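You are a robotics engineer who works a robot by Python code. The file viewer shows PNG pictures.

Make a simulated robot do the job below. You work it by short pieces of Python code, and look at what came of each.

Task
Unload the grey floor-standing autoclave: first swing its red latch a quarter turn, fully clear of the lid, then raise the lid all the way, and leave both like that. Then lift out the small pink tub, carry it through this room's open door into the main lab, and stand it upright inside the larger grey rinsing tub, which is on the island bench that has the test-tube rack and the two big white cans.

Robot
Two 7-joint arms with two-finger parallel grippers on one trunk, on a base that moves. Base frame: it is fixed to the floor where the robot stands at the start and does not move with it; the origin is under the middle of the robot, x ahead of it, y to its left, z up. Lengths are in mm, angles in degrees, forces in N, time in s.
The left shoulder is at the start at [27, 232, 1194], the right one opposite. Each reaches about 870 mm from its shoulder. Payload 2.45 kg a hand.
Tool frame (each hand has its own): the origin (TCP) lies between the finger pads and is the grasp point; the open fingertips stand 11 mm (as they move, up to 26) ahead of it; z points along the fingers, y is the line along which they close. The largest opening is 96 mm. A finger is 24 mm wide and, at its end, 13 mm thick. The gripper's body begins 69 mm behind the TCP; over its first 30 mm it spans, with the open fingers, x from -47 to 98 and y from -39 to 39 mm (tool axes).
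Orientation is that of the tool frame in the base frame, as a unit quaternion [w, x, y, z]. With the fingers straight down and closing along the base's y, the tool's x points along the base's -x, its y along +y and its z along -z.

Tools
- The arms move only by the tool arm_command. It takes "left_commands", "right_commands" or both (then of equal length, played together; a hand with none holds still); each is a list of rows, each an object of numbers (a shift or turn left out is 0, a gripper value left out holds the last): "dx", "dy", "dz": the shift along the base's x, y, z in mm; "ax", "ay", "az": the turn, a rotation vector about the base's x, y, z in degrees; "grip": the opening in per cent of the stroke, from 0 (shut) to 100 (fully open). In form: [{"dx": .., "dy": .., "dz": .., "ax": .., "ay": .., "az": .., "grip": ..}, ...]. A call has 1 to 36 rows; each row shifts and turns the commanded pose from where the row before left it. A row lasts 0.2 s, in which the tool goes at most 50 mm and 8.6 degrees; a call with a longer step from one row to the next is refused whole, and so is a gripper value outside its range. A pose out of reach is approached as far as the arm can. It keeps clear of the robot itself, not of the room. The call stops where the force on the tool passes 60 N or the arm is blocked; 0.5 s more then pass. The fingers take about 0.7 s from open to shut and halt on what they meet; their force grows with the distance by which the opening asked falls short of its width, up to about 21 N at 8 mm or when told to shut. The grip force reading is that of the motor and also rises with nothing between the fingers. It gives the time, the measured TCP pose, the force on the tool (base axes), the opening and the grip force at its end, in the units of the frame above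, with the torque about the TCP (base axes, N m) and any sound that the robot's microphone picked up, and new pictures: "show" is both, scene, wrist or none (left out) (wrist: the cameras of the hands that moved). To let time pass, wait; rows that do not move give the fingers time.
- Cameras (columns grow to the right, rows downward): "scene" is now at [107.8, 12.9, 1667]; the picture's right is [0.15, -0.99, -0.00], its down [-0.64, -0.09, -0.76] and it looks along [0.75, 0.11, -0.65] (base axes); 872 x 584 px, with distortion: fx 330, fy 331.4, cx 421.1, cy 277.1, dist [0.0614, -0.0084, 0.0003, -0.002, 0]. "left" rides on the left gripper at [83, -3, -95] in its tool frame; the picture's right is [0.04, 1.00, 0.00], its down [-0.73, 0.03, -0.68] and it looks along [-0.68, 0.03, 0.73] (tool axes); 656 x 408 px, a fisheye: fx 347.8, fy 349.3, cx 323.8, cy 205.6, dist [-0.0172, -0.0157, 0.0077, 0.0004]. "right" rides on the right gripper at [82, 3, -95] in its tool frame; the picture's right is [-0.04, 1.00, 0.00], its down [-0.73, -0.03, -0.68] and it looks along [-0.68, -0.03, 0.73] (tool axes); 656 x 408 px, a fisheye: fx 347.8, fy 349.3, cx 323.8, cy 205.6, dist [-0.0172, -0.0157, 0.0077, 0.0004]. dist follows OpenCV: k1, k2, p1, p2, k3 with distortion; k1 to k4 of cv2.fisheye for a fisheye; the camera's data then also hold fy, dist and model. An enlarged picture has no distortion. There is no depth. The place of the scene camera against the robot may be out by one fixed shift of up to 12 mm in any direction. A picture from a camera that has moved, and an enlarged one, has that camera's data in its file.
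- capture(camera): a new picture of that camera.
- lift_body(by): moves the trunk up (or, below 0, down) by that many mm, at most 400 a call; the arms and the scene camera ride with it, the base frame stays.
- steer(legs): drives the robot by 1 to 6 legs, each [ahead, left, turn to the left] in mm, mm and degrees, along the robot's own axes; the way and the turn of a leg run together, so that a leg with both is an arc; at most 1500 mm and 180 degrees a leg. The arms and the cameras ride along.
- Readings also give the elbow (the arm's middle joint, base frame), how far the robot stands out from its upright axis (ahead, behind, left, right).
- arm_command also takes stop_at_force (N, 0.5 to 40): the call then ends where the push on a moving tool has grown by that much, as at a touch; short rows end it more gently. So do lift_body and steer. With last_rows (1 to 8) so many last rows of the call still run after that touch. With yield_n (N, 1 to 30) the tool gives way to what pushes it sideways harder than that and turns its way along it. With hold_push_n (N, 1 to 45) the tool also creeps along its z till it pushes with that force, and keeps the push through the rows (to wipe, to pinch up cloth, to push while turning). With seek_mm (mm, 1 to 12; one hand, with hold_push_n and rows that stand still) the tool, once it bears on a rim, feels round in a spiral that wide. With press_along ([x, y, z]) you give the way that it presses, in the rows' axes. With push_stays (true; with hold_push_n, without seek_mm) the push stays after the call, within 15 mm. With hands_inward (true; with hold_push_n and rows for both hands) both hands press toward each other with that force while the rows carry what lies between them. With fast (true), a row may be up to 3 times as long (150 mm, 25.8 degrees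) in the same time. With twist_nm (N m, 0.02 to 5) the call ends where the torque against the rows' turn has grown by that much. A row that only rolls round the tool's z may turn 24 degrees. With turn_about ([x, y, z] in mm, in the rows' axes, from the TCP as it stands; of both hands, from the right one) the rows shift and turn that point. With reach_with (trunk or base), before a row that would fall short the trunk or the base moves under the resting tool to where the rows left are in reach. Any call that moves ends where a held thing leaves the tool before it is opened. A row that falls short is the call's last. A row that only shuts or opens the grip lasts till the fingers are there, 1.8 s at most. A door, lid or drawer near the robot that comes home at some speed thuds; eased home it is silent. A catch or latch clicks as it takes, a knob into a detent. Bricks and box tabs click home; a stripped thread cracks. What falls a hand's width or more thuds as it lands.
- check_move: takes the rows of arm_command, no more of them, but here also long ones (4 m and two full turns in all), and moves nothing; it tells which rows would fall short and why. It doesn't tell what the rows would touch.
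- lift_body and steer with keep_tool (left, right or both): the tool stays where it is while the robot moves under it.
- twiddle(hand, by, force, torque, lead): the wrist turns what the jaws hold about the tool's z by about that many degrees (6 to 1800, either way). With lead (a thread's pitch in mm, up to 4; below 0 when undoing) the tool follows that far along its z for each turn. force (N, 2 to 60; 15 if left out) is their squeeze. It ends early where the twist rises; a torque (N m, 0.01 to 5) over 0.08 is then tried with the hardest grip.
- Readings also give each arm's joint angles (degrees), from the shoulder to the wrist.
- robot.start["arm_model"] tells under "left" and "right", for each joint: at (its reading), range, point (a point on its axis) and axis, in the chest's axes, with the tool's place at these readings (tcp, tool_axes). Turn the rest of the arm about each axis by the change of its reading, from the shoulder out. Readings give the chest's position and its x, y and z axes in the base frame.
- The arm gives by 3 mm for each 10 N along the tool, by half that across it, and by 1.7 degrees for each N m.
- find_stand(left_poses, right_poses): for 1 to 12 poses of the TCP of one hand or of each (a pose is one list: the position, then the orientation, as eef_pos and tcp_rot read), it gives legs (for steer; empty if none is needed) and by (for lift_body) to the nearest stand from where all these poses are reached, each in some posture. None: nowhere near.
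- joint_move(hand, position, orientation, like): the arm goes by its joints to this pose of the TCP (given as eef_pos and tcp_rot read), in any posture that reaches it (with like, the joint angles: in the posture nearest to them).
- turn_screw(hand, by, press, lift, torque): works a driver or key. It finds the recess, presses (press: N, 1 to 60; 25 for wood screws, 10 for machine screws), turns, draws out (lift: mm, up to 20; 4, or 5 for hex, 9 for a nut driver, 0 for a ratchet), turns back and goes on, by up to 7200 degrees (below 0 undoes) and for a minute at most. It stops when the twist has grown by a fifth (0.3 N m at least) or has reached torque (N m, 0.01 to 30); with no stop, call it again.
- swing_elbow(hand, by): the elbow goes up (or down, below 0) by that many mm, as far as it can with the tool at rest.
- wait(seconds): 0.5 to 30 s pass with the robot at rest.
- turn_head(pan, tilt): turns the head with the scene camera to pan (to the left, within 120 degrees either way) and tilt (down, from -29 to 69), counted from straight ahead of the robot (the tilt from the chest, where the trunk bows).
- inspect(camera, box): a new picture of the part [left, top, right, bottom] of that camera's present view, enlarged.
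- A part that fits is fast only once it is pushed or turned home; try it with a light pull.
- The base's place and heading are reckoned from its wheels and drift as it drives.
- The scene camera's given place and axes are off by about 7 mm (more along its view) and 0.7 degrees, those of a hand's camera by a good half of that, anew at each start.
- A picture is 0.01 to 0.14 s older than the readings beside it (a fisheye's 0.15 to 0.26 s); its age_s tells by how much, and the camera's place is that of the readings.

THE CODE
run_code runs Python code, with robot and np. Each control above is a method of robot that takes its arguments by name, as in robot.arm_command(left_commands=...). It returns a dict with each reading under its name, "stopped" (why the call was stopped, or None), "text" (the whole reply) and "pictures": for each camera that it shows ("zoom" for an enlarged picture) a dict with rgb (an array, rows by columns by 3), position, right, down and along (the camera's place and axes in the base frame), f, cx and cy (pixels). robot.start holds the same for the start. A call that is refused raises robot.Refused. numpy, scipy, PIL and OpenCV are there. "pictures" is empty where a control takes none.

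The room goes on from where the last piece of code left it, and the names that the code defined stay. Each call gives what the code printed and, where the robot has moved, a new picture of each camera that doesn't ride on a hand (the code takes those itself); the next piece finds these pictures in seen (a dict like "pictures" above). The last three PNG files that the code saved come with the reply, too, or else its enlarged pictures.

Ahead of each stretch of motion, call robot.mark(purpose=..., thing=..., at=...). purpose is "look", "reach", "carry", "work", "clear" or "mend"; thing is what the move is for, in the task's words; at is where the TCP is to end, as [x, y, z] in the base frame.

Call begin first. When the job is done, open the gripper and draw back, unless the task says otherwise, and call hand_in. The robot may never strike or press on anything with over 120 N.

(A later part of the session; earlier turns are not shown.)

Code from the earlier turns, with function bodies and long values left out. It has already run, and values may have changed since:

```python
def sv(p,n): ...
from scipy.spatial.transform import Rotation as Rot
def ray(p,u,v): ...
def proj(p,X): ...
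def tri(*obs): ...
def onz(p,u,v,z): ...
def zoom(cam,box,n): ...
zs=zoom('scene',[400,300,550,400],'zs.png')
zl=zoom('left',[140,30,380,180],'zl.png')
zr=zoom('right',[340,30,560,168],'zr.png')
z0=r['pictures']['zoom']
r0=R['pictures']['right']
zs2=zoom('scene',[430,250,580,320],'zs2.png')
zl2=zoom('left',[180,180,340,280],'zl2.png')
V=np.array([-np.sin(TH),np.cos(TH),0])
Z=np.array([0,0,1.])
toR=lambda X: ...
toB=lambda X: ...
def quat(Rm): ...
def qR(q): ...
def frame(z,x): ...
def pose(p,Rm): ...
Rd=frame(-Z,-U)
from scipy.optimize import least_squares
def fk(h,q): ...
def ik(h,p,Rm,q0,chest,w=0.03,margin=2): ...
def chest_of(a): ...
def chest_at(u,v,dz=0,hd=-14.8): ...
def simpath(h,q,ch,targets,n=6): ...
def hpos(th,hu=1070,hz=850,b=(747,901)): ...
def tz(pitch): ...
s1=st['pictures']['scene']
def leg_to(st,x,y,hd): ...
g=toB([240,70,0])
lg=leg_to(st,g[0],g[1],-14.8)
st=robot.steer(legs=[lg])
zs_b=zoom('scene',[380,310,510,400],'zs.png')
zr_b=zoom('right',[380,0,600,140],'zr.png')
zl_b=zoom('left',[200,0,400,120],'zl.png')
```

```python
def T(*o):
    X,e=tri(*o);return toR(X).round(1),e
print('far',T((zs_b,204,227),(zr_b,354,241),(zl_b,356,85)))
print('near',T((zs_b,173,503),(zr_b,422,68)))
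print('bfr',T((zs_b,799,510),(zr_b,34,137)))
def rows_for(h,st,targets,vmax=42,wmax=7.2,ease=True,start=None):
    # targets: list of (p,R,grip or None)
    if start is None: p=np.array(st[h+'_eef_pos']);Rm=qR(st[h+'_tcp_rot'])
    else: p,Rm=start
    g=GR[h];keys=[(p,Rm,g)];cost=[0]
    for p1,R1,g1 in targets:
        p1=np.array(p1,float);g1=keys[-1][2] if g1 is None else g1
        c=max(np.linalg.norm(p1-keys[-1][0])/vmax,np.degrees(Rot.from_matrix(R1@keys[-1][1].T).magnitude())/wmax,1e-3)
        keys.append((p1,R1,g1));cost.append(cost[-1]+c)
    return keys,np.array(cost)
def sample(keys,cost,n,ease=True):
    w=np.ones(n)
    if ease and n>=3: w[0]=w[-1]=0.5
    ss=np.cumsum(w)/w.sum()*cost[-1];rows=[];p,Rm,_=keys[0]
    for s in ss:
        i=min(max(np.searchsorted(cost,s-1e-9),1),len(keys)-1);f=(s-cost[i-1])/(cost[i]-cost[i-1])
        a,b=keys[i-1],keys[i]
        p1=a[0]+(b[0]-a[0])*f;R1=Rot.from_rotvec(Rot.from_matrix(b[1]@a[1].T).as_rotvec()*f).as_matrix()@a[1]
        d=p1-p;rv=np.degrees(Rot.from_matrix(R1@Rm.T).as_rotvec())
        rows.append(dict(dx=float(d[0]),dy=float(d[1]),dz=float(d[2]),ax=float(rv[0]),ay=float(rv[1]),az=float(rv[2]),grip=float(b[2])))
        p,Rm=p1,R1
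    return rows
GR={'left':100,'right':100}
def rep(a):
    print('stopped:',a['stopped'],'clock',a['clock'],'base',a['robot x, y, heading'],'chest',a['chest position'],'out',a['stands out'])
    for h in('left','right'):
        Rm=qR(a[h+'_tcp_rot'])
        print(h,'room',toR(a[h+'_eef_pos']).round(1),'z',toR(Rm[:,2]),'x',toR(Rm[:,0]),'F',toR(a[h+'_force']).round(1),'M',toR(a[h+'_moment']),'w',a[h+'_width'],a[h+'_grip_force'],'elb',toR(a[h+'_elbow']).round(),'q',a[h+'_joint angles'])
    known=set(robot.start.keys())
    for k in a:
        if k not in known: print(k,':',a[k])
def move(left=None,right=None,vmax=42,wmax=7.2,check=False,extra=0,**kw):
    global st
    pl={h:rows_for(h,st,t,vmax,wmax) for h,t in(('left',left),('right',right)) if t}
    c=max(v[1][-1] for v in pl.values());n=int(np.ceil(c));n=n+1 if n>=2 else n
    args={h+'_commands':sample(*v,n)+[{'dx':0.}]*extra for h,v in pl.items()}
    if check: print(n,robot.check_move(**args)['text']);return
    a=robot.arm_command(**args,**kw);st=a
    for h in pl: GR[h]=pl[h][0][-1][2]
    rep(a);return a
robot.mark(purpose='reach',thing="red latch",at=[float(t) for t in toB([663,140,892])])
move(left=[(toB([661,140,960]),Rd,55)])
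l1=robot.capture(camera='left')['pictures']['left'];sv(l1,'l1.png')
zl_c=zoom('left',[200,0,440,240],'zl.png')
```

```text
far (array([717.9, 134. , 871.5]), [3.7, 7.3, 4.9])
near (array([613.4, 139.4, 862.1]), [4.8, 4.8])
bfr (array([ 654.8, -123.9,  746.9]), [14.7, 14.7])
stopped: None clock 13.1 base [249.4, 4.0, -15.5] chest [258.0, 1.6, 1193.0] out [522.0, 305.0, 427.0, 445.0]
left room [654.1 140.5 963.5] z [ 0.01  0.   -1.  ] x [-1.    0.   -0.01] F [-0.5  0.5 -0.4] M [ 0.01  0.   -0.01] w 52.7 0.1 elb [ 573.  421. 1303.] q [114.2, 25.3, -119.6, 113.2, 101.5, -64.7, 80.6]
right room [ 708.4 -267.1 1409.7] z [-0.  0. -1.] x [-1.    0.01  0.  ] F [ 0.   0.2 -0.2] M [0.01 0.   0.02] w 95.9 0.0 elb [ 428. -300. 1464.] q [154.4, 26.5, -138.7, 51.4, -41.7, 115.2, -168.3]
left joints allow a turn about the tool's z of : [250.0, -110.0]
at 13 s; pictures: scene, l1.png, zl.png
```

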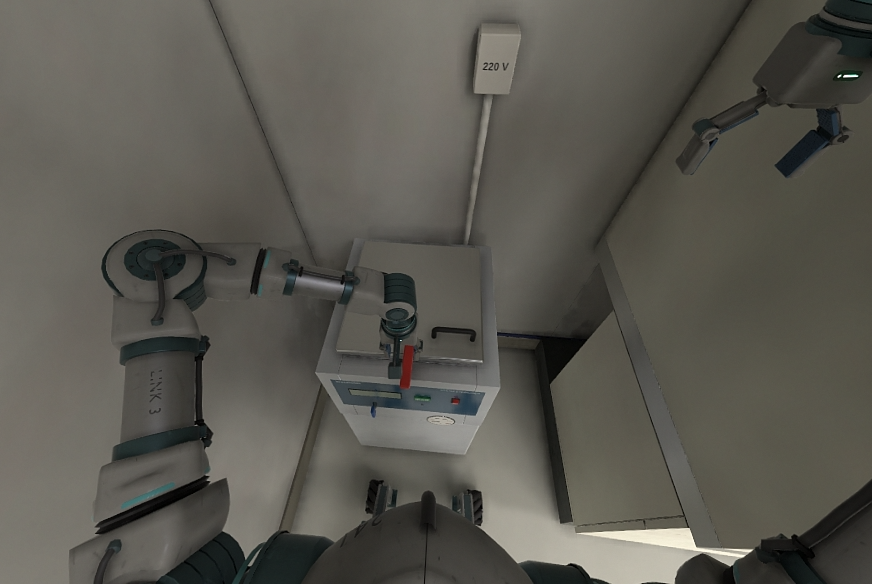

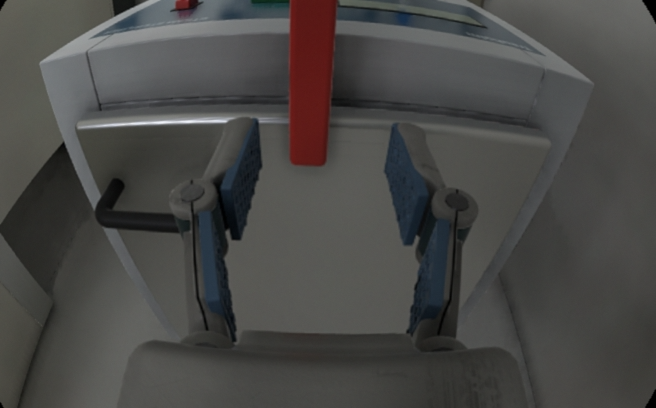

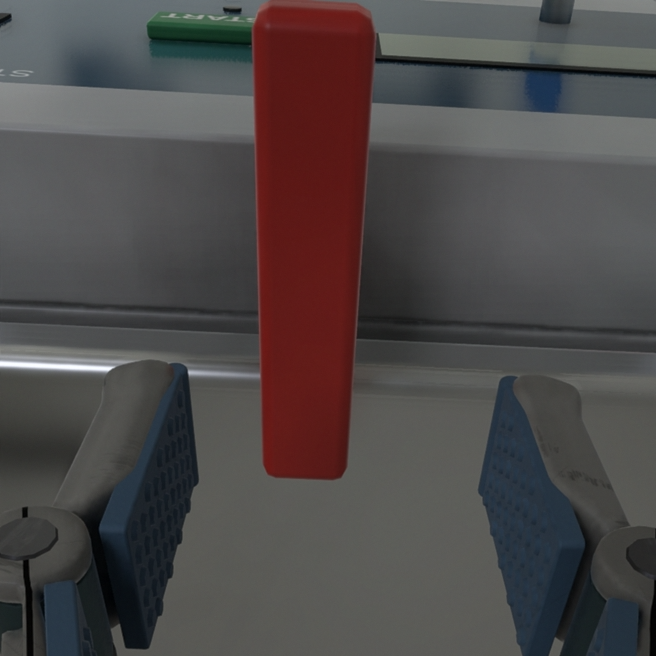

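```python
print('far LL',T((zl_c,305,477),(zl_b,356,85)))
print('far LL0',T((zl_c,305,477),(zl,335,388)))
print('far LR',T((zl_c,305,477),(zr_b,354,241)))
print('far all',T((zl_c,305,477),(zl_b,356,85),(zr_b,354,241),(zs_b,204,227)))
print('near LR',T((zl_c,313,22),(zr_b,422,68)))
print('near LL0',T((zl_c,313,22),(zl,355,260)))
for z in(872,876,880):
    print(z,[toR(onz(zl_c,*p,z)).round(1) for p in((264,470),(347,472),(253,40),(376,40),(305,478),(313,20))])
print('bfl',T((l1,593,84),(zl,621,360)),T((l1,593,84),(zr_b,650,113)))
print('bfr',T((l1,41,63),(zl,52,191)),T((l1,41,63),(zr_b,34,137)),T((l1,41,63),(zs_b,799,510)))
print('lid edge',toR(onz(zl_c,400,362,858)),toR(onz(l1,80,124,858)),toR(onz(l1,548,139,858)))
print('post',toR(onz(zr_b,358,160,835)),toR(onz(zr_b,354,241,877)),toR(onz(zr_b,422,67,877)))
print('hfoot',T((l1,117,185),(zl_b,56,136)),T((l1,117,185),(zs_b,617,202)))
zr_c=zoom('right',[470,0,540,60],'zr.png')
```

```text
far LL (array([714.6, 131.5, 863.3]), [0.6, 0.6])
far LL0 (array([726.5, 134.3, 845.2]), [2.9, 2.9])
far LR (array([721.8, 135.8, 862.3]), [6.5, 6.5])
far all (array([717.7, 134.1, 866.4]), [4.8, 4.6, 8.9, 2.2])
near LR (array([608. , 135. , 869.3]), [9.8, 9.8])
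near LL0 (array([597.5, 136. , 881. ]), [3.3, 3.3])
872 [array([706.1, 120.4, 872. ]), array([705.8, 144.4, 872. ]), array([601.4, 120.8, 872. ]), array([600.4, 145.2, 872. ]), array([708.5, 132.3, 872. ]), array([597.7, 132.7, 872. ])]
876 [array([703.2, 120.8, 876. ]), array([702.9, 144.3, 876. ]), array([600.8, 121.2, 876. ]), array([599.8, 145. , 876. ]), array([705.5, 132.4, 876. ]), array([597.1, 132.8, 876. ])]
880 [array([700.3, 121.1, 880. ]), array([700. , 144.1, 880. ]), array([600.1, 121.5, 880. ]), array([599.2, 144.9, 880. ]), array([702.6, 132.5, 880. ]), array([596.5, 132.9, 880. ])]
bfl (array([633.5, 369.8, 829.2]), [0.8, 0.8]) (array([655.6, 451.8, 745.5]), [2.0, 2.0])
bfr (array([626.2, -83.2, 847.4]), [1.6, 1.6]) (array([ 641.3, -141.6,  790. ]), [2.0, 2.0]) (array([630.5, -94.8, 836.6]), [3.0, 3.0])
lid edge [677.76 157.97 858.  ] [678.79 -48.08 858.  ] [679.37 315.14 858.  ]
post [671.65 135.02 835.  ] [724.37 132.39 877.  ] [617.02 133.16 877.  ]
hfoot (array([741.5, -31.5, 857.6]), [1.3, 1.3]) (array([738.5, -26.8, 864.3]), [2.8, 2.8])
at 13 s; pictures: zr.png
```

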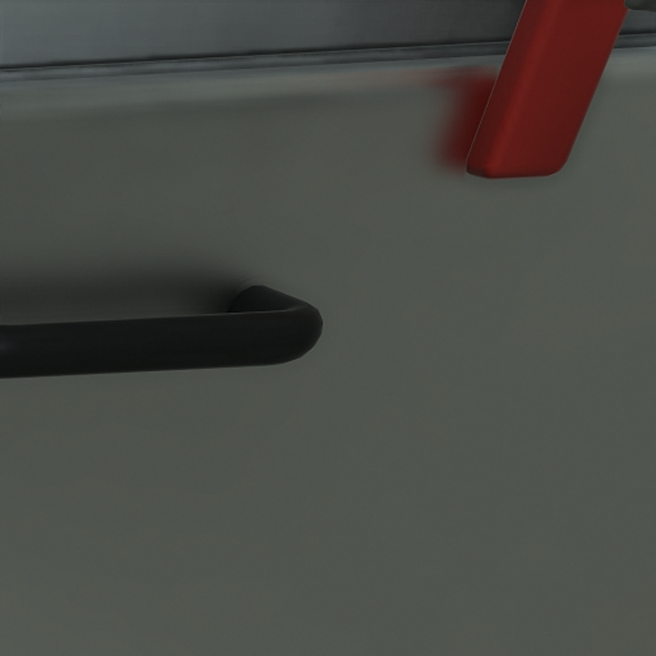

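```python
zs_d=zoom('scene',[305,280,515,420],'zs.png')
zr_d=zoom('right',[380,0,600,140],'zr.png')
zl_d=zoom('left',[20,40,200,240],'zl.png')
```

```text
at 13 s; pictures: zs.png, zr.png, zl.png
```

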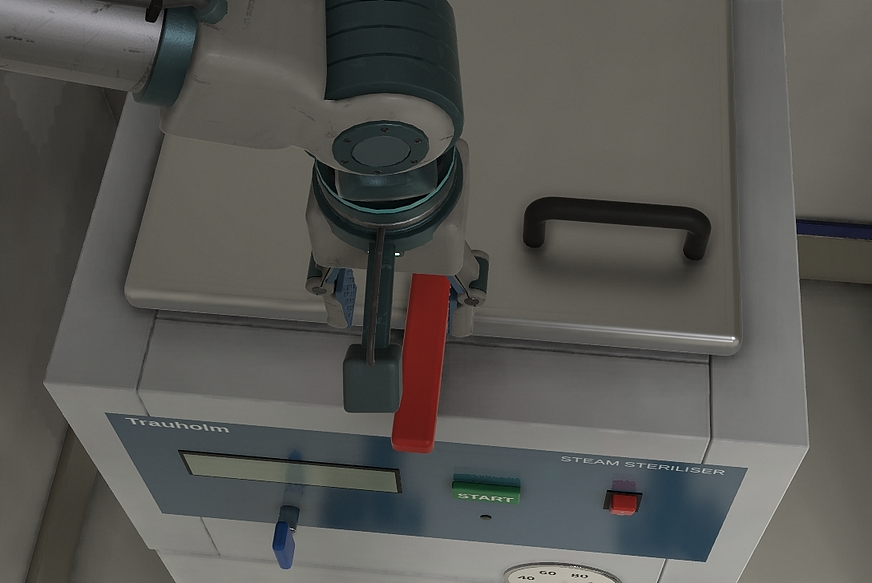

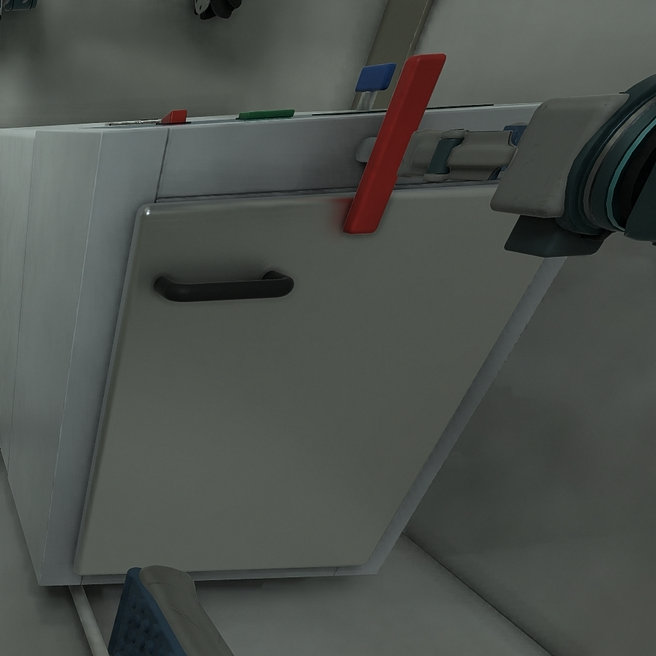

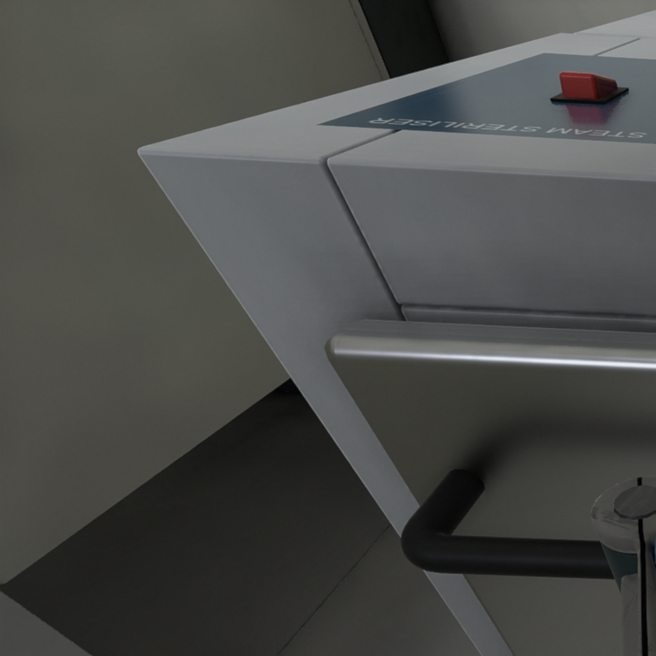

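```python
OBS={
'far':[('s',0,zs,428,291),('l',0,zl,335,389),('r',0,zr,287,423),('l',1,zl_c,305,478),('r',1,zr_d,361,233)],
'near':[('s',0,zs,362,464),('l',0,zl,355,259),('r',0,zr,347,305),('l',1,zl_c,313,22),('r',1,zr_d,429,56),('s',1,zs_d,412,444)],
'bfl':[('s',0,z0,175,275),('l',0,zl,621,360),('r',0,zr,533,377),('l',1,l1,593,84),('s',1,zs_d,44,383)],
'bfr':[('s',0,z0,594,427),('l',0,zl,52,191),('r',0,zr,70,269),('l',1,zl_d,138,151),('s',1,zs_d,808,447),('r',1,zr_d,36,131)],
'seam':[('s',0,z0,536,406),('l',0,zl,133,214),('r',0,zr,131,284),('l',1,zl_d,326,160),('s',1,zs_d,711,436),('r',1,zr_d,170,128)],
'panelR':[('s',0,z0,556,437),('l',0,zl,113,187),('r',0,zr,97,263),('l',1,zl_d,316,125),('s',1,zs_d,748,467)],
'panelL':[('s',0,zs,9,373),('l',0,zl,586,330),('r',0,zr,485,352),('l',1,l1,547,57),('s',1,zs_d,105,412)],
'hfr':[('s',0,zs,758,364),('l',0,zl,140,364),('r',0,zr,107,412),('l',1,zl_d,467,482),('s',1,zs_d,693,251)],
'hfl':[('s',0,zs,558,299),('l',0,zl,262,396),('r',0,zr,206,434),('s',1,zs_d,534,238),('r',1,zr_d,270,278)],
'hcr':[('s',0,zs,768,312),('l',0,zl,127,385),('r',0,zr,114,434),('l',1,zl_d,423,545),('s',1,zs_d,698,220),('r',1,zr_d,168,291)],
'hcl':[('s',0,zs,572,254),('l',0,zl,250,416),('r',0,zr,212,453),('s',1,zs_d,538,209),('r',1,zr_d,285,287)],
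'bbr':[('s',0,zs2,786,355),('r',0,r0,319,217),('r',1,zr_d,39,585)],
'bbl':[('l',0,zl2,532,388),('r',1,zr_d,376,575),('s',0,zs2,90,176)],
}
def corr(p,c,b=None):
    A=np.stack([p['right'],p['down'],p['along']],1);q=dict(p)
    A2=A@Rot.from_rotvec(np.radians(c[3:])).as_matrix();pos=p['position']+A@c[:3]
    if b is not None:
        Rz=Rot.from_euler('z',b[2],degrees=True).as_matrix();A2=Rz@A2;pos=Rz@pos+[b[0],b[1],0]
    q.update(position=pos,right=A2[:,0],down=A2[:,1],along=A2[:,2]);return q
def bundle(OBS):
    names=list(OBS);X0=np.array([tri(*[o[2:] for o in OBS[n]])[0] for n in names])
    pre=[]
    for i,n in enumerate(names):
        for c,s,p,u,v in OBS[n]:
            A=np.stack([p['right'],p['down'],p['along']],1);pre.append((i,'slr'.index(c),s,A,p['position'],A.T@ray(p,u,v)[1],p['f']))
    def f(x):
        C=x[:18].reshape(3,6);b=x[18:21];X=x[21:].reshape(-1,3)
        res=[C[0]/[5,5,8,.5,.5,.5],C[1]/[2.5,2.5,4,.3,.3,.3],C[2]/[2.5,2.5,4,.3,.3,.3],b/[8,8,.6]]
        RC=Rot.from_rotvec(np.radians(C[:,3:])).as_matrix();Rz=Rot.from_euler('z',b[2],degrees=True).as_matrix()
        for i,c,s,A,pos,d,ff in pre:
            o=pos+A@C[c,:3];dd=A@RC[c]@d
            if s==0:o=Rz@o+[b[0],b[1],0];dd=Rz@dd
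            D=X[i]-o;res.append(np.cross(D,dd)/np.hypot(0.7,np.linalg.norm(D)*1.0/ff))
        return np.concatenate(res)
    s=least_squares(f,np.r_[np.zeros(21),X0.ravel()],loss='soft_l1')
    sd=np.sqrt(np.diag(np.linalg.inv(s.jac.T@s.jac)))
    print('cost',s.cost,'\n',s.x[:18].reshape(3,6),s.x[18:21])
    for i,n in enumerate(names):print(n,toR(s.x[21+3*i:24+3*i]).round(1),sd[21+3*i:24+3*i].round(1))
    return s.x[:18].reshape(3,6),s.x[18:21]
CAL,B0=bundle(OBS)
```

```text
cost 69.33716995395878 
 [[ 4.39  6.39  4.25  0.26 -0.15  0.03]
 [ 0.87  4.49  2.51 -0.19 -0.24 -0.13]
 [ 0.25 -0.45 -3.7   0.16 -0.19  0.04]] [-6.29  1.6  -0.53]
far [709.5 132.7 880. ] [3.7 2.4 4.5]
near [602.7 133.  877.3] [3.5 2.3 4.4]
bfl [636.5 362.2 837.2] [3.8 2.7 4.6]
bfr [632.3 -95.  839.1] [3.4 2.6 4.4]
seam [633.5 -38.4 838.2] [3.4 2.4 4.4]
panelR [631.6 -65.6 800.9] [3.4 2.6 4.7]
panelL [634.9 332.3 799.2] [3.9 2.6 4.8]
hfr [741.2 -26.9 864.7] [3.5 2.6 4.3]
hfl [742.2  72.5 864.9] [3.7 2.4 4.6]
hcr [742.8 -25.2 900.2] [3.5 2.5 4.1]
hcl [743.7  70.8 898.9] [3.6 2.4 4.4]
bbr [1099.6  -98.2  837.5] [6.1 3.6 6.3]
bbl [1103.6  358.5  838.4] [6.2 3.4 6. ]
at 13 s; pictures: none, as the robot has not moved
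```

```python
Rl=Rot.from_euler('z',-0.5,degrees=True).as_matrix()@Rd
pl=toB([656.5,133,890])
robot.mark(purpose='reach',thing="red latch",at=pl.tolist())
move(left=[(pl,Rl,55)],vmax=30)
def grip(h,g,n=1):
    global st
    st=robot.arm_command(**{h+'_commands':[dict(grip=g)]*n});GR[h]=g;rep(st)
grip('left',0)
def cap(h,n=None):
    p=robot.capture(camera=h)['pictures'][h];sv(p,n or h+'.png');return p
l2=cap('left');zr_e=zoom('right',[460,0,580,60],'zr.png')
```

```text
stopped: None clock 14.3 base [249.4, 4.0, -15.5] chest [258.0, 3.0, 1193.1] out [522.0, 305.0, 407.0, 445.0]
left room [655.8 132.8 890.8] z [ 0.01 -0.   -1.  ] x [-1.    0.01 -0.01] F [ 0.3 -0.   0.1] M [-0.01 -0.01 -0.02] w 52.7 0.1 elb [ 589.  402. 1261.] q [106.6, 21.6, -123.8, 109.6, 93.9, -59.1, 83.1]
right room [ 708.4 -267.3 1409.8] z [-0.  0. -1.] x [-1.    0.01  0.  ] F [ 0.3  0.4 -0.5] M [-0.01 -0.   -0.01] w 95.9 0.0 elb [ 429. -300. 1464.] q [154.5, 26.4, -138.7, 51.2, -41.7, 115.3, -168.4]
left joints allow a turn about the tool's z of : [250.0, -100.0]
stopped: None clock 15.2 base [249.4, 3.9, -15.5] chest [258.6, -0.5, 1192.4] out [522.0, 305.0, 406.0, 446.0]
left room [657.6 130.6 889.9] z [-0. -0. -1.] x [-1.    0.01  0.  ] F [ 1.  -4.2  0.3] M [-0.    0.08  0.05] w 24.1 20.7 elb [ 591.  405. 1261.] q [106.4, 21.7, -123.5, 109.4, 94.4, -59.1, 82.4]
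right room [ 708.9 -268.3 1408.4] z [-0.  0. -1.] x [-1.    0.01  0.  ] F [-0.3  0.3 -0.2] M [-0.03 -0.02  0.05] w 95.9 0.1 elb [ 428. -297. 1462.] q [154.5, 26.3, -138.7, 51.2, -41.7, 115.3, -168.3]
left_mean force : [0.18, -2.36, 0.29]
right_mean force : [0.06, -0.25, 0.11]
left joints allow a turn about the tool's z of : [250.0, -100.0]
at 15 s; pictures: scene, left.png, zr.png
```

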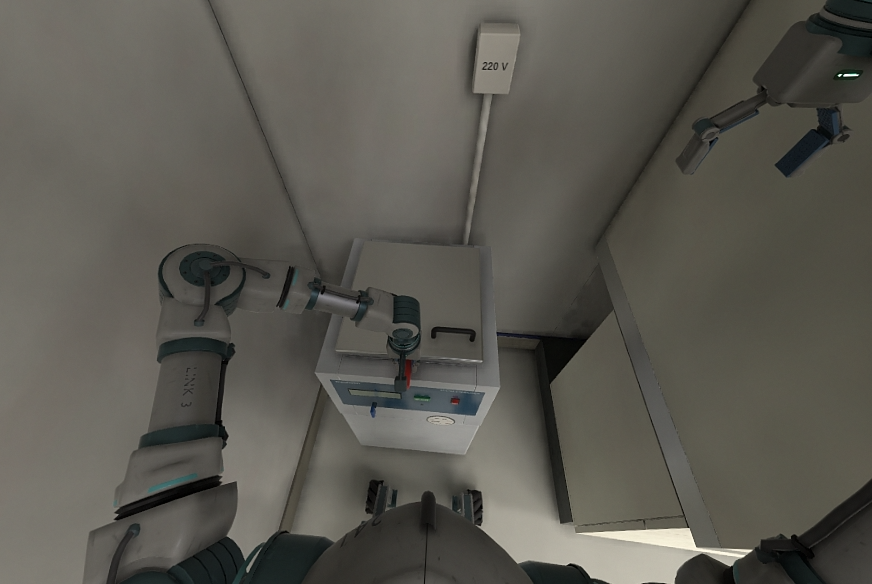

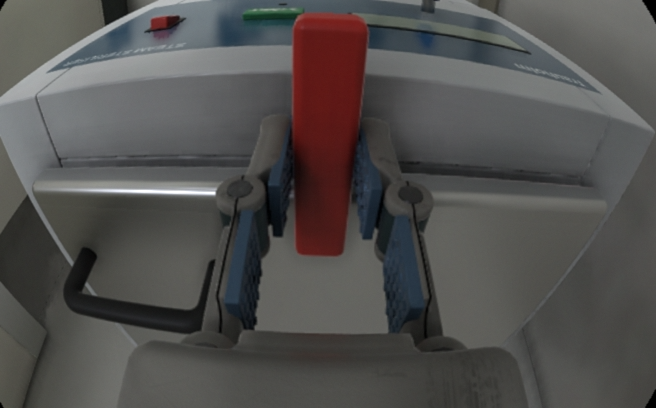

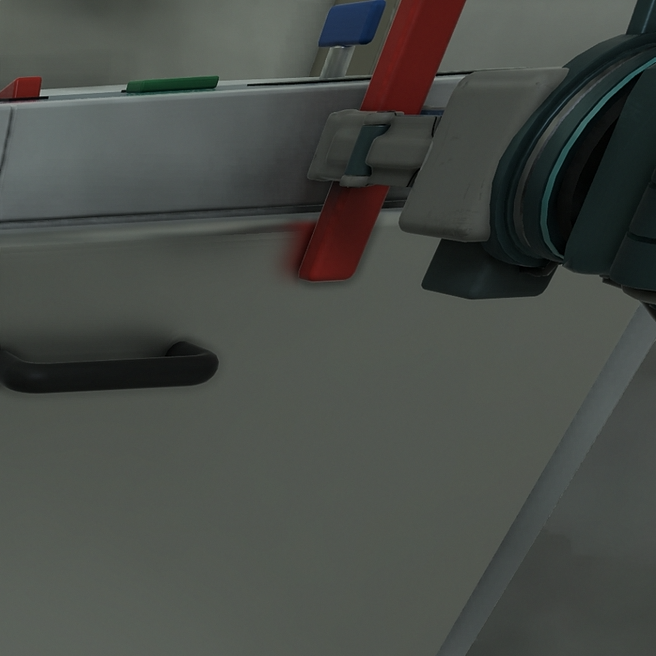

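```python
robot.mark(purpose='work',thing="red latch",at=pl.tolist())
st=robot.arm_command(left_commands=[dict(az=-3)]*4+[dict(az=-6.5)]*12,twist_nm=0.5);rep(st)
l3=cap('left');zr_e=zoom('right',[460,0,580,60],'zr.png')
```

```text
stopped: None clock 18.8 base [249.4, 4.0, -15.5] chest [258.8, -1.0, 1192.1] out [522.0, 305.0, 412.0, 446.0]
left room [657.7 130.7 889.8] z [-0.01 -0.01 -1.  ] x [ 0.    1.   -0.01] F [ 0.7 -4.6 -0.1] M [-0.29 -0.25  0.11] w 24.1 21.0 elb [ 591.  409. 1251.] q [104.8, 22.9, -121.5, 109.5, 93.2, -60.9, -7.3]
right room [ 709.3 -267.9 1408.3] z [-0.  0. -1.] x [-1.    0.01  0.  ] F [-0.1  0.2 -0.5] M [ 0.01 -0.01  0.03] w 95.9 0.1 elb [ 427. -297. 1465.] q [154.5, 26.2, -138.6, 51.1, -41.7, 115.4, -168.2]
left joints allow a turn about the tool's z of : [160.0, -190.0]
at 19 s; pictures: scene, left.png, zr.png
```

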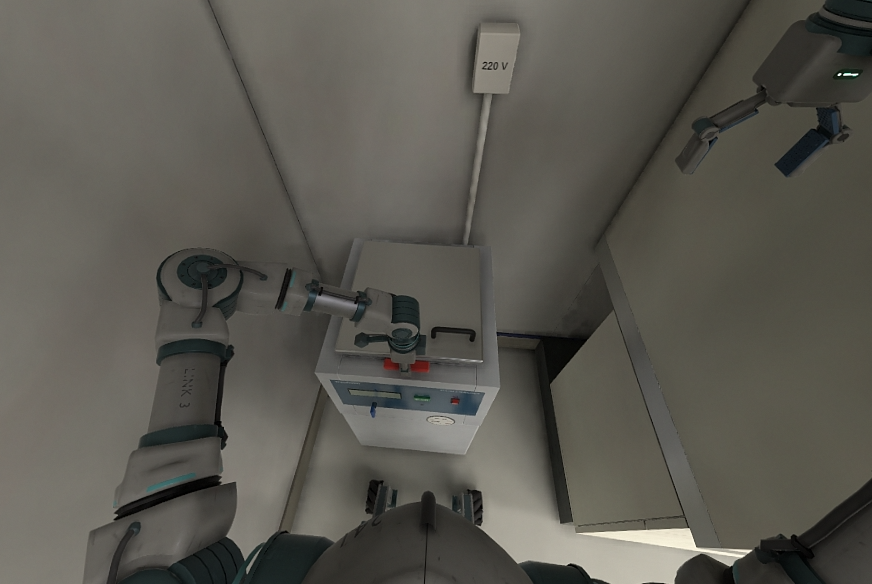

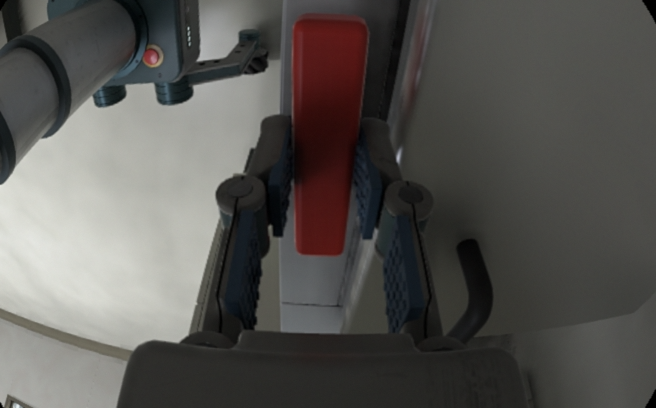

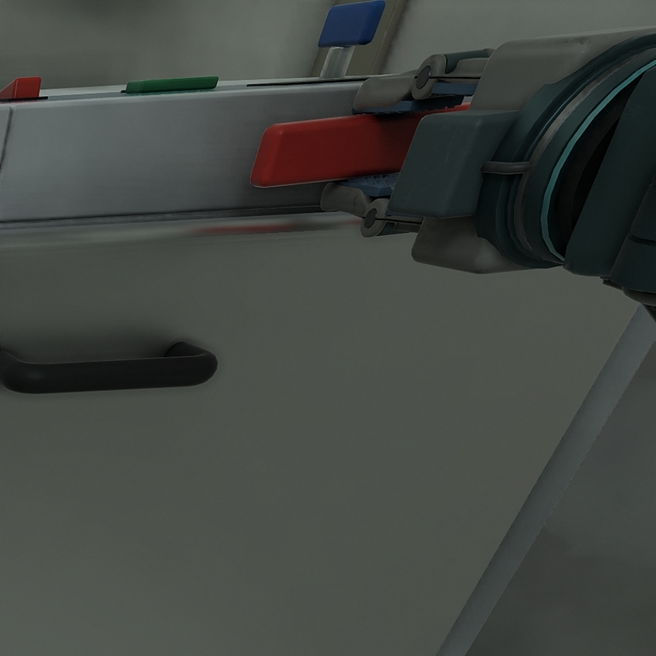

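```python
ch=chest_of(st);ql=np.array(st['left_joint angles']);qr=np.array(st['right_joint angles'])
def hpos(th,hu=1066,hz=850,b=(743,902),v=22):
    t=np.radians(th);du=b[0]-hu;dz=b[1]-hz
    return np.array([hu+du*np.cos(t)+dz*np.sin(t),v,hz-du*np.sin(t)+dz*np.cos(t)])
simpath('left',ql,ch,[(toB([657,133,940]),frame(-Z,V)),(toB([660,250,1000]),frame(tz(65),V)),(toB([800,250,1060]),frame(tz(20),V)),(toB([880,250,1100]),frame(tz(10),V)),(toB([1060,250,1150]),frame(tz(10),V)),(toB([1100,250,1150]),frame(tz(10),V))])
simpath('right',qr,ch,[(toB(hpos(0))-70*tz(50),frame(tz(50),V))]+[(toB(hpos(t)),frame(tz(pp),V)) for t,pp in((0,50),(20,52),(40,58),(55,66),(60,70))])
```

```text
left [657. 133. 940.] q [ 110.   24. -119.  111.   98.  -65.   -9.] err 0.0 max 0.0 elb [ 582.  414. 1276.]
left [ 660.  250. 1000.] q [ 123.   48. -126.  135.   69.  -66.    1.] err 0.0 max 0.0 elb [ 493.  534. 1306.]
left [ 800.  250. 1060.] q [ 113.   45. -126.  128.   13.  -71.   21.] err 0.0 max 0.0 elb [ 518.  524. 1267.]
left [ 880.  250. 1100.] q [ 111.   41. -124.  113.    5.  -65.   23.] err 0.0 max 0.0 elb [ 535.  503. 1266.]
left [1060.  250. 1150.] q [ 107.   22. -122.   64.   19.  -34.   15.] err 0.0 max 0.0 elb [ 589.  403. 1264.]
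left [1100.  250. 1150.] q [ 104.   15. -124.   46.   25.  -25.   10.] err 0.0 max 0.0 elb [ 603.  359. 1244.]
right [698.  22. 956.] q [ 119.   11. -132.  124. -129.   64.   37.] err 0.0 max 0.1 elb [ 576. -212. 1330.]
right [743.  22. 902.] q [ 111.    9. -136.  113. -134.   59.   35.] err 0.0 max 0.0 elb [ 594. -203. 1285.]
right [ 780.   22. 1009.] q [ 124.   13. -131.  109. -113.   53.   16.] err 0.0 max 0.0 elb [ 562. -222. 1355.]
right [ 852.   22. 1097.] q [ 125.   13. -123.   87.  -88.   57.  -17.] err 0.0 max 0.0 elb [ 559. -223. 1361.]
right [ 923.   22. 1144.] q [ 117.    4. -116.   51.  -73.   71.  -46.] err 0.0 max 0.0 elb [ 582. -166. 1324.]
right [ 950.   22. 1156.] q [ 110.  -10. -113.   16.  -69.   81.  -65.] err 0.1 max 0.1 elb [ 586.  -83. 1282.]
at 19 s; pictures: none, as the robot has not moved
```

```python
for w in([635,200,935],[635,215,925]):
    simpath('left',ql,ch,[(toB([657,133,925]),frame(-Z,V)),(toB(w),frame(-Z,V)),(toB([770,200,980]),frame(tz(50),V)),(toB([850,190,1070]),frame(tz(10),V)),(toB([1040,190,1150]),frame(tz(10),V)),(toB([1090,190,1150]),frame(tz(10),V))])
    print()
```

```text
left [657. 133. 925.] q [ 108.   24. -120.  110.   97.  -64.   -9.] err 0.0 max 0.0 elb [ 585.  411. 1268.]
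left [635. 200. 935.] q [ 112.   36. -123.  120.   94.  -64.  -11.] err 0.0 max 0.0 elb [ 551.  475. 1278.]
left [770. 200. 980.] q [ 113.   35. -124.  119.   49.  -62.   11.] err 0.0 max 0.0 elb [ 553.  471. 1282.]
left [ 850.  190. 1070.] q [ 108.   32. -125.  116.    5.  -76.   28.] err 0.0 max 0.0 elb [ 567.  456. 1261.]
left [1040.  190. 1150.] q [ 108.   18. -122.   69.   20.  -42.   16.] err 0.0 max 0.0 elb [ 594.  378. 1271.]
left [1090.  190. 1150.] q [ 104.   10. -122.   48.   26.  -31.   10.] err 0.0 max 0.0 elb [ 607.  330. 1246.]

left [657. 133. 925.] q [ 108.   24. -120.  110.   97.  -64.   -9.] err 0.0 max 0.0 elb [ 585.  411. 1268.]
left [635. 215. 925.] q [ 111.   38. -124.  120.   93.  -63.  -12.] err 0.0 max 0.0 elb [ 546.  486. 1272.]
left [770. 200. 980.] q [ 113.   35. -124.  119.   49.  -63.   10.] err 0.0 max 0.0 elb [ 553.  472. 1281.]
left [ 850.  190. 1070.] q [ 108.   32. -125.  116.    5.  -76.   28.] err 0.0 max 0.0 elb [ 567.  457. 1260.]
left [1040.  190. 1150.] q [ 108.   18. -121.   69.   20.  -42.   15.] err 0.0 max 0.0 elb [ 594.  378. 1270.]
left [1090.  190. 1150.] q [ 104.   10. -122.   48.   26.  -31.   10.] err 0.0 max 0.0 elb [ 607.  330. 1245.]
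at 19 s; pictures: none, as the robot has not moved
```

```python
robot.mark(purpose='clear',thing="red latch",at=toB([635,200,935]).tolist())
grip('left',37)
move(left=[(toB([657.7,130.7,922]),frame(-Z,V),37),(toB([635,200,935]),frame(-Z,V),0)],vmax=30)
robot.mark(purpose='reach',thing="lid",at=toB(hpos(0)).tolist())
tg=[(toB(hpos(0))-70*tz(52),frame(tz(52),V),42)]
move(right=tg,check=True)
move(right=tg)
r2=cap('right');zs_e=zoom('scene',[340,290,510,400],'zs.png');zr_f=zoom('right',[200,20,460,280],'zr.png')
```

```text
stopped: None clock 19.8 base [249.4, 4.0, -15.5] chest [258.9, 1.5, 1192.6] out [522.0, 305.0, 412.0, 445.0]
left room [657.6 130.8 890.3] z [-0.01 -0.01 -1.  ] x [ 0.01  1.   -0.01] F [0.  0.2 0.1] M [-0.    0.01  0.01] w 35.4 0.0 elb [ 590.  408. 1247.] q [104.7, 22.7, -121.3, 109.2, 93.5, -61.2, -7.5]
right room [ 708.8 -266.5 1410.1] z [-0.  0. -1.] x [-1.    0.01  0.  ] F [-0.4  0.3 -0.5] M [-0.01 -0.02  0.  ] w 95.9 0.0 elb [ 425. -298. 1462.] q [154.5, 26.3, -138.7, 51.1, -41.7, 115.4, -168.4]
left_mean force : [-0.77, -0.21, 0.11]
right_mean force : [0.02, -0.11, -0.03]
left joints allow a turn about the tool's z of : [160.0, -190.0]
stopped: None clock 21.9 base [249.3, 4.0, -15.5] chest [258.1, 2.9, 1191.8] out [522.0, 305.0, 488.0, 444.0]
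left room [634.7 202.6 933.9] z [ 0.  0. -1.] x [0.01 1.   0.  ] F [-0.7 -0.3  0.5] M [-0.   -0.02  0.01] w 0.1 16.7 elb [ 550.  478. 1279.] q [112.0, 35.8, -122.5, 120.6, 94.0, -64.7, -10.4]
right room [ 708.9 -267.3 1409. ] z [-0.  0. -1.] x [-1.    0.01  0.  ] F [-0.4  0.1 -0.2] M [-0.03  0.04 -0.03] w 95.9 0.1 elb [ 429. -299. 1468.] q [154.4, 26.3, -138.7, 51.0, -41.7, 115.4, -168.4]
left joints allow a turn about the tool's z of : [160.0, -190.0]
15 every row is in reach
stopped: None clock 26.0 base [249.4, 4.0, -15.5] chest [258.7, 3.8, 1193.2] out [504.0, 305.0, 490.0, 380.0]
left room [634.2 203.4 933.2] z [ 0.  0. -1.] x [0.01 1.   0.  ] F [ 0.7 -0.1  0.2] M [0.01 0.   0.  ] w 0.1 17.3 elb [ 549.  481. 1279.] q [111.9, 35.8, -122.5, 120.7, 93.9, -64.7, -10.4]
right room [698.2  23.  959.8] z [ 0.61 -0.   -0.79] x [ 0.  1. -0.] F [-0.2 -1.3  0.5] M [ 0.03  0.01 -0.02] w 40.6 0.1 elb [ 580. -239. 1304.] q [114.4, 16.6, -125.1, 124.2, -127.0, 68.4, 29.1]
right joints allow a turn about the tool's z of : [200.0, -220.0]
at 26 s; pictures: scene, right.png, zs.png, zr.png
```

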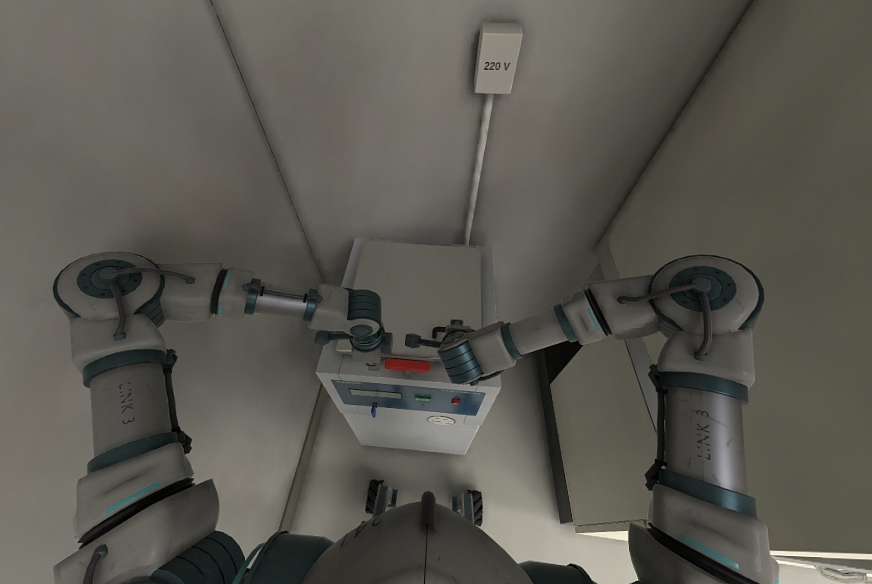

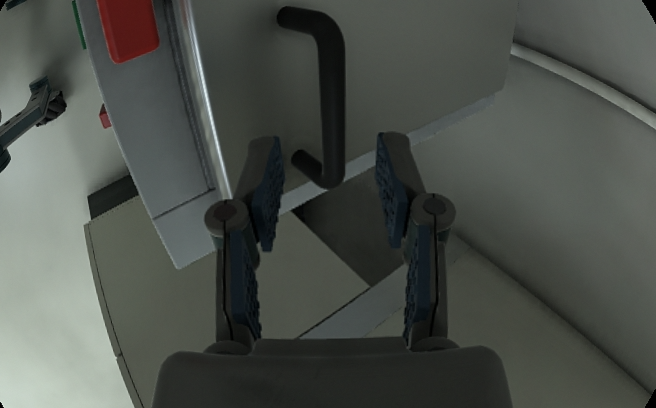

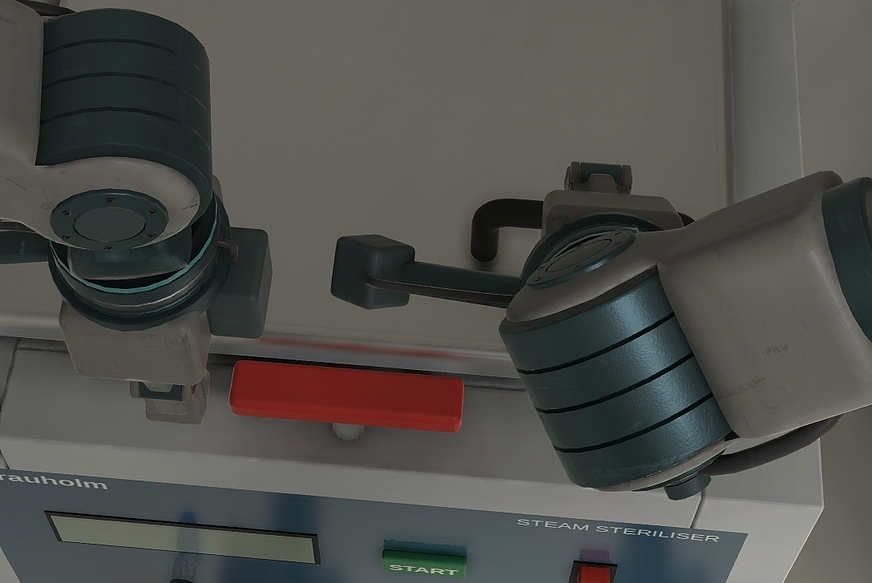

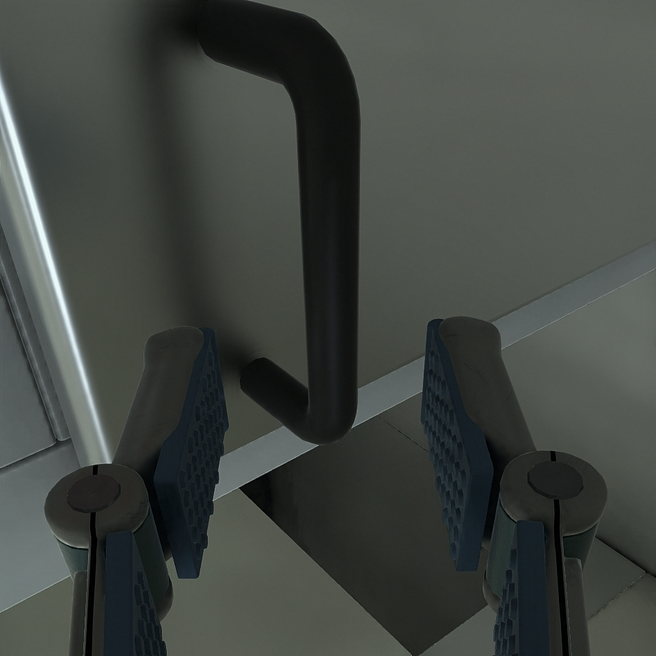

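```python
pc=corr(zr_f,CAL[2])
print(toR(onz(pc,208,25,864)),toR(onz(pc,252,376,864)),[toR(onz(pc,331,230,z)) for z in (898,902,906)])
Rh=Rot.from_euler('z',-0.5,degrees=True).as_matrix()@frame(tz(45),V)
ph=toB([743,22,902.5])-4*tz(45)
move(right=[(ph,Rh,31)],vmax=25)
grip('right',0)
r3=cap('right')
```

```text
[745.44  69.14 864.  ] [746.56 -31.99 864.  ] [array([754.27,  27.08, 898.  ]), array([751.09,  29.38, 902.  ]), array([747.92,  31.68, 906.  ])]
stopped: None clock 27.3 base [249.4, 4.0, -15.5] chest [258.9, 4.0, 1192.8] out [544.0, 305.0, 490.0, 360.0]
left room [634.2 203.7 933.3] z [ 0.  0. -1.] x [0.01 1.   0.  ] F [0.2 0.1 0.8] M [ 0.01 -0.01  0.  ] w 0.1 17.3 elb [ 548.  479. 1279.] q [112.0, 35.8, -122.5, 120.8, 93.9, -64.8, -10.3]
right room [742.7  22.7 905.4] z [ 0.71 -0.   -0.71] x [0.01 1.   0.  ] F [0.5 1.3 0.7] M [ 0.    0.03 -0.01] w 29.7 0.0 elb [ 595. -221. 1255.] q [105.9, 13.4, -130.5, 115.7, -142.3, 68.8, 34.7]
right joints allow a turn about the tool's z of : [180.0, -220.0]
stopped: None clock 27.8 base [249.4, 4.0, -15.5] chest [259.1, 3.7, 1192.8] out [539.0, 305.0, 490.0, 360.0]
left room [634.5 203.5 933.2] z [ 0.  0. -1.] x [0.01 1.   0.  ] F [-0.2  0.  -0.7] M [-0.03  0.01  0.02] w 0.1 16.9 elb [ 548.  479. 1279.] q [112.0, 35.8, -122.5, 120.7, 93.9, -64.8, -10.4]
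right room [743.3  22.4 904.2] z [ 0.71 -0.01 -0.71] x [0.01 1.   0.  ] F [ 2.4 -0.3  3.2] M [ 0.09 -0.02 -0.09] w 13.1 20.9 elb [ 595. -221. 1255.] q [105.8, 13.4, -130.5, 115.6, -142.4, 68.9, 34.8]
left_mean force : [0.0, -0.19, -0.27]
right_mean force : [1.46, -0.42, 1.15]
right joints allow a turn about the tool's z of : [180.0, -220.0]
at 28 s; pictures: scene, right.png
```

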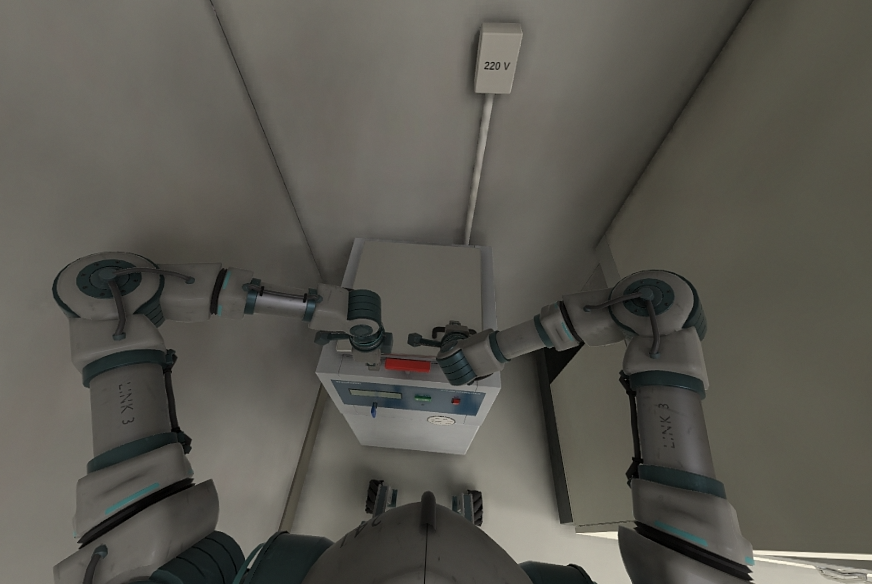

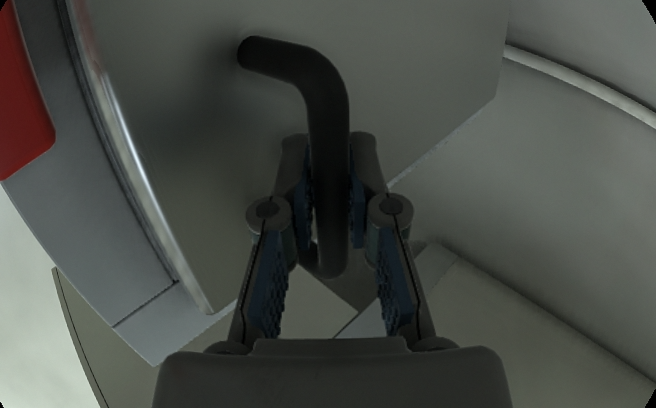

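```python
Y5=Rot.from_euler('z',-0.5,degrees=True).as_matrix()
def lidpose(t,hu=1066,hz=850):
    pp=np.interp(t,[0,20,40,55,60],[45,51,59,67,70])
    b=hpos(t,hu,hz,(746.1,901.4),22.4);b[1]-=(b[0]-746)*np.radians(0.5)
    return (toB(b)-4*tz(pp),Y5@frame(tz(pp),V),0)
robot.mark(purpose='work',thing="lid",at=lidpose(55)[0].tolist())
move(right=[lidpose(t) for t in range(2,21,2)],vmax=14)
r4=cap('right');l4=cap('left')
```

```text
stopped: None clock 30.2 base [249.3, 4.1, -15.5] chest [259.7, 4.5, 1192.8] out [568.0, 305.0, 490.0, 384.0]
left room [634.  203.6 933.5] z [ 0.  0. -1.] x [0.01 1.   0.  ] F [ 0.  -0.1 -0.3] M [-0.01  0.02  0.04] w 0.1 17.3 elb [ 550.  483. 1280.] q [111.9, 35.8, -122.5, 120.7, 93.8, -64.6, -10.3]
right room [ 773.6   21.5 1012.5] z [ 0.62 -0.01 -0.78] x [0.01 1.   0.  ] F [-11.2   1.7 -16.5] M [ 0.06  0.13 -0.27] w 13.1 21.0 elb [ 567. -247. 1329.] q [118.8, 17.9, -123.4, 111.8, -117.2, 61.6, 14.6]
right joints allow a turn about the tool's z of : [210.0, -200.0]
at 30 s; pictures: scene, right.png, left.png
```

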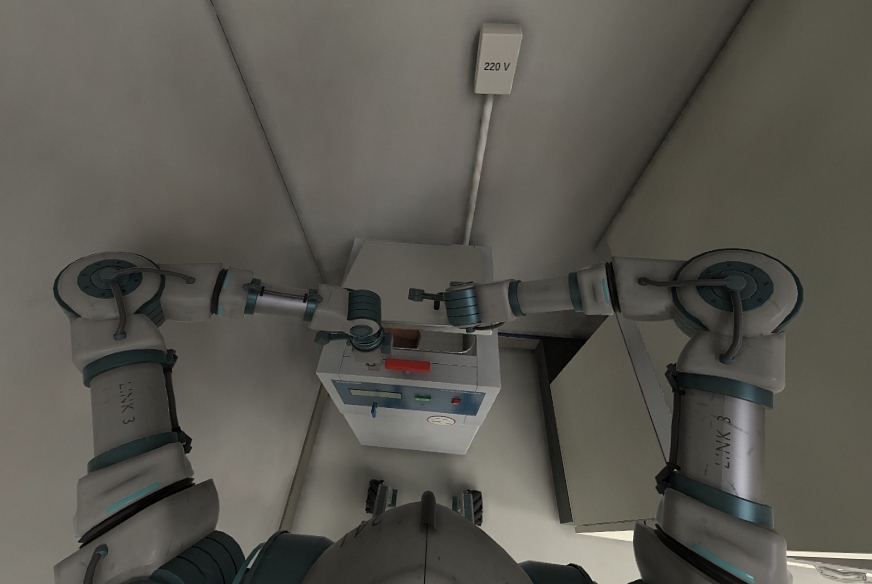

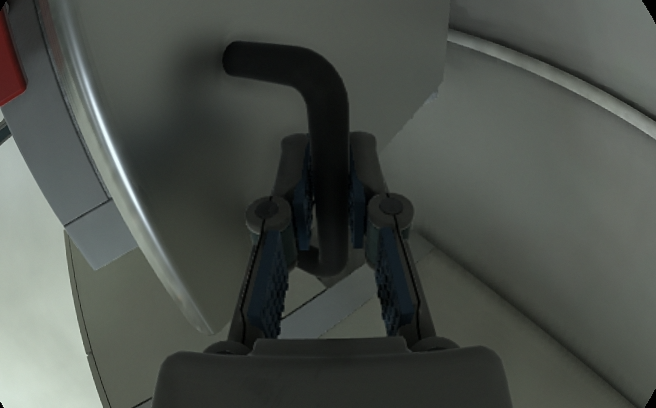

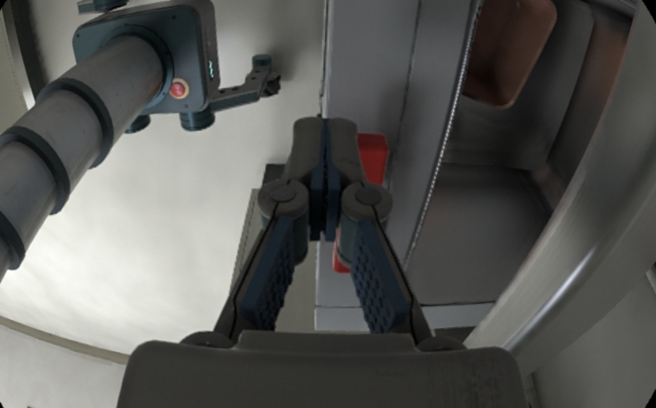

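```python
def move(left=None,right=None,vmax=42,wmax=7.2,check=False,extra=0,start={},**kw):
    global st
    pl={h:rows_for(h,st,t,vmax,wmax,start=start.get(h)) for h,t in(('left',left),('right',right)) if t}
    c=max(v[1][-1] for v in pl.values());n=int(np.ceil(c));n=n+1 if n>=2 else n
    args={h+'_commands':sample(*v,n)+[{'dx':0.}]*extra for h,v in pl.items()}
    if check: print(n,robot.check_move(**args)['text']);return
    a=robot.arm_command(**args,**kw);st=a
    for h in pl: GR[h]=pl[h][0][-1][2]
    rep(a);return a
move(right=[lidpose(t) for t in range(22,57,2)],vmax=14,start={'right':lidpose(20)[:2]},check=True)
move(right=[lidpose(t) for t in range(22,55,2)],vmax=14,start={'right':lidpose(20)[:2]})
print(toR(lidpose(54)[0]))
r5=cap('right');l5=cap('left')
```

```text
16 every row is in reach
stopped: None clock 33.8 base [249.3, 4.0, -15.5] chest [253.2, 5.1, 1192.4] out [697.0, 305.0, 489.0, 325.0]
left room [631.3 203.9 934.3] z [ 0.  0. -1.] x [0.01 1.   0.  ] F [-0.1  0.3  0.7] M [-0.01 -0.02 -0.05] w 0.1 17.3 elb [ 550.  477. 1277.] q [111.7, 35.7, -122.5, 120.2, 94.0, -64.7, -10.7]
right room [ 906.3   20.4 1157.9] z [ 0.39 -0.   -0.92] x [0.01 1.   0.  ] F [-23.   -2.8   7. ] M [ 0.1   0.07 -0.33] w 13.1 20.6 elb [ 582. -181. 1324.] q [116.2, 7.0, -109.2, 55.2, -77.9, 75.2, -43.1]
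right joints allow a turn about the tool's z of : [220.0, -120.0]
[ 917.95   20.89 1142.68]
at 34 s; pictures: scene, right.png, left.png
```

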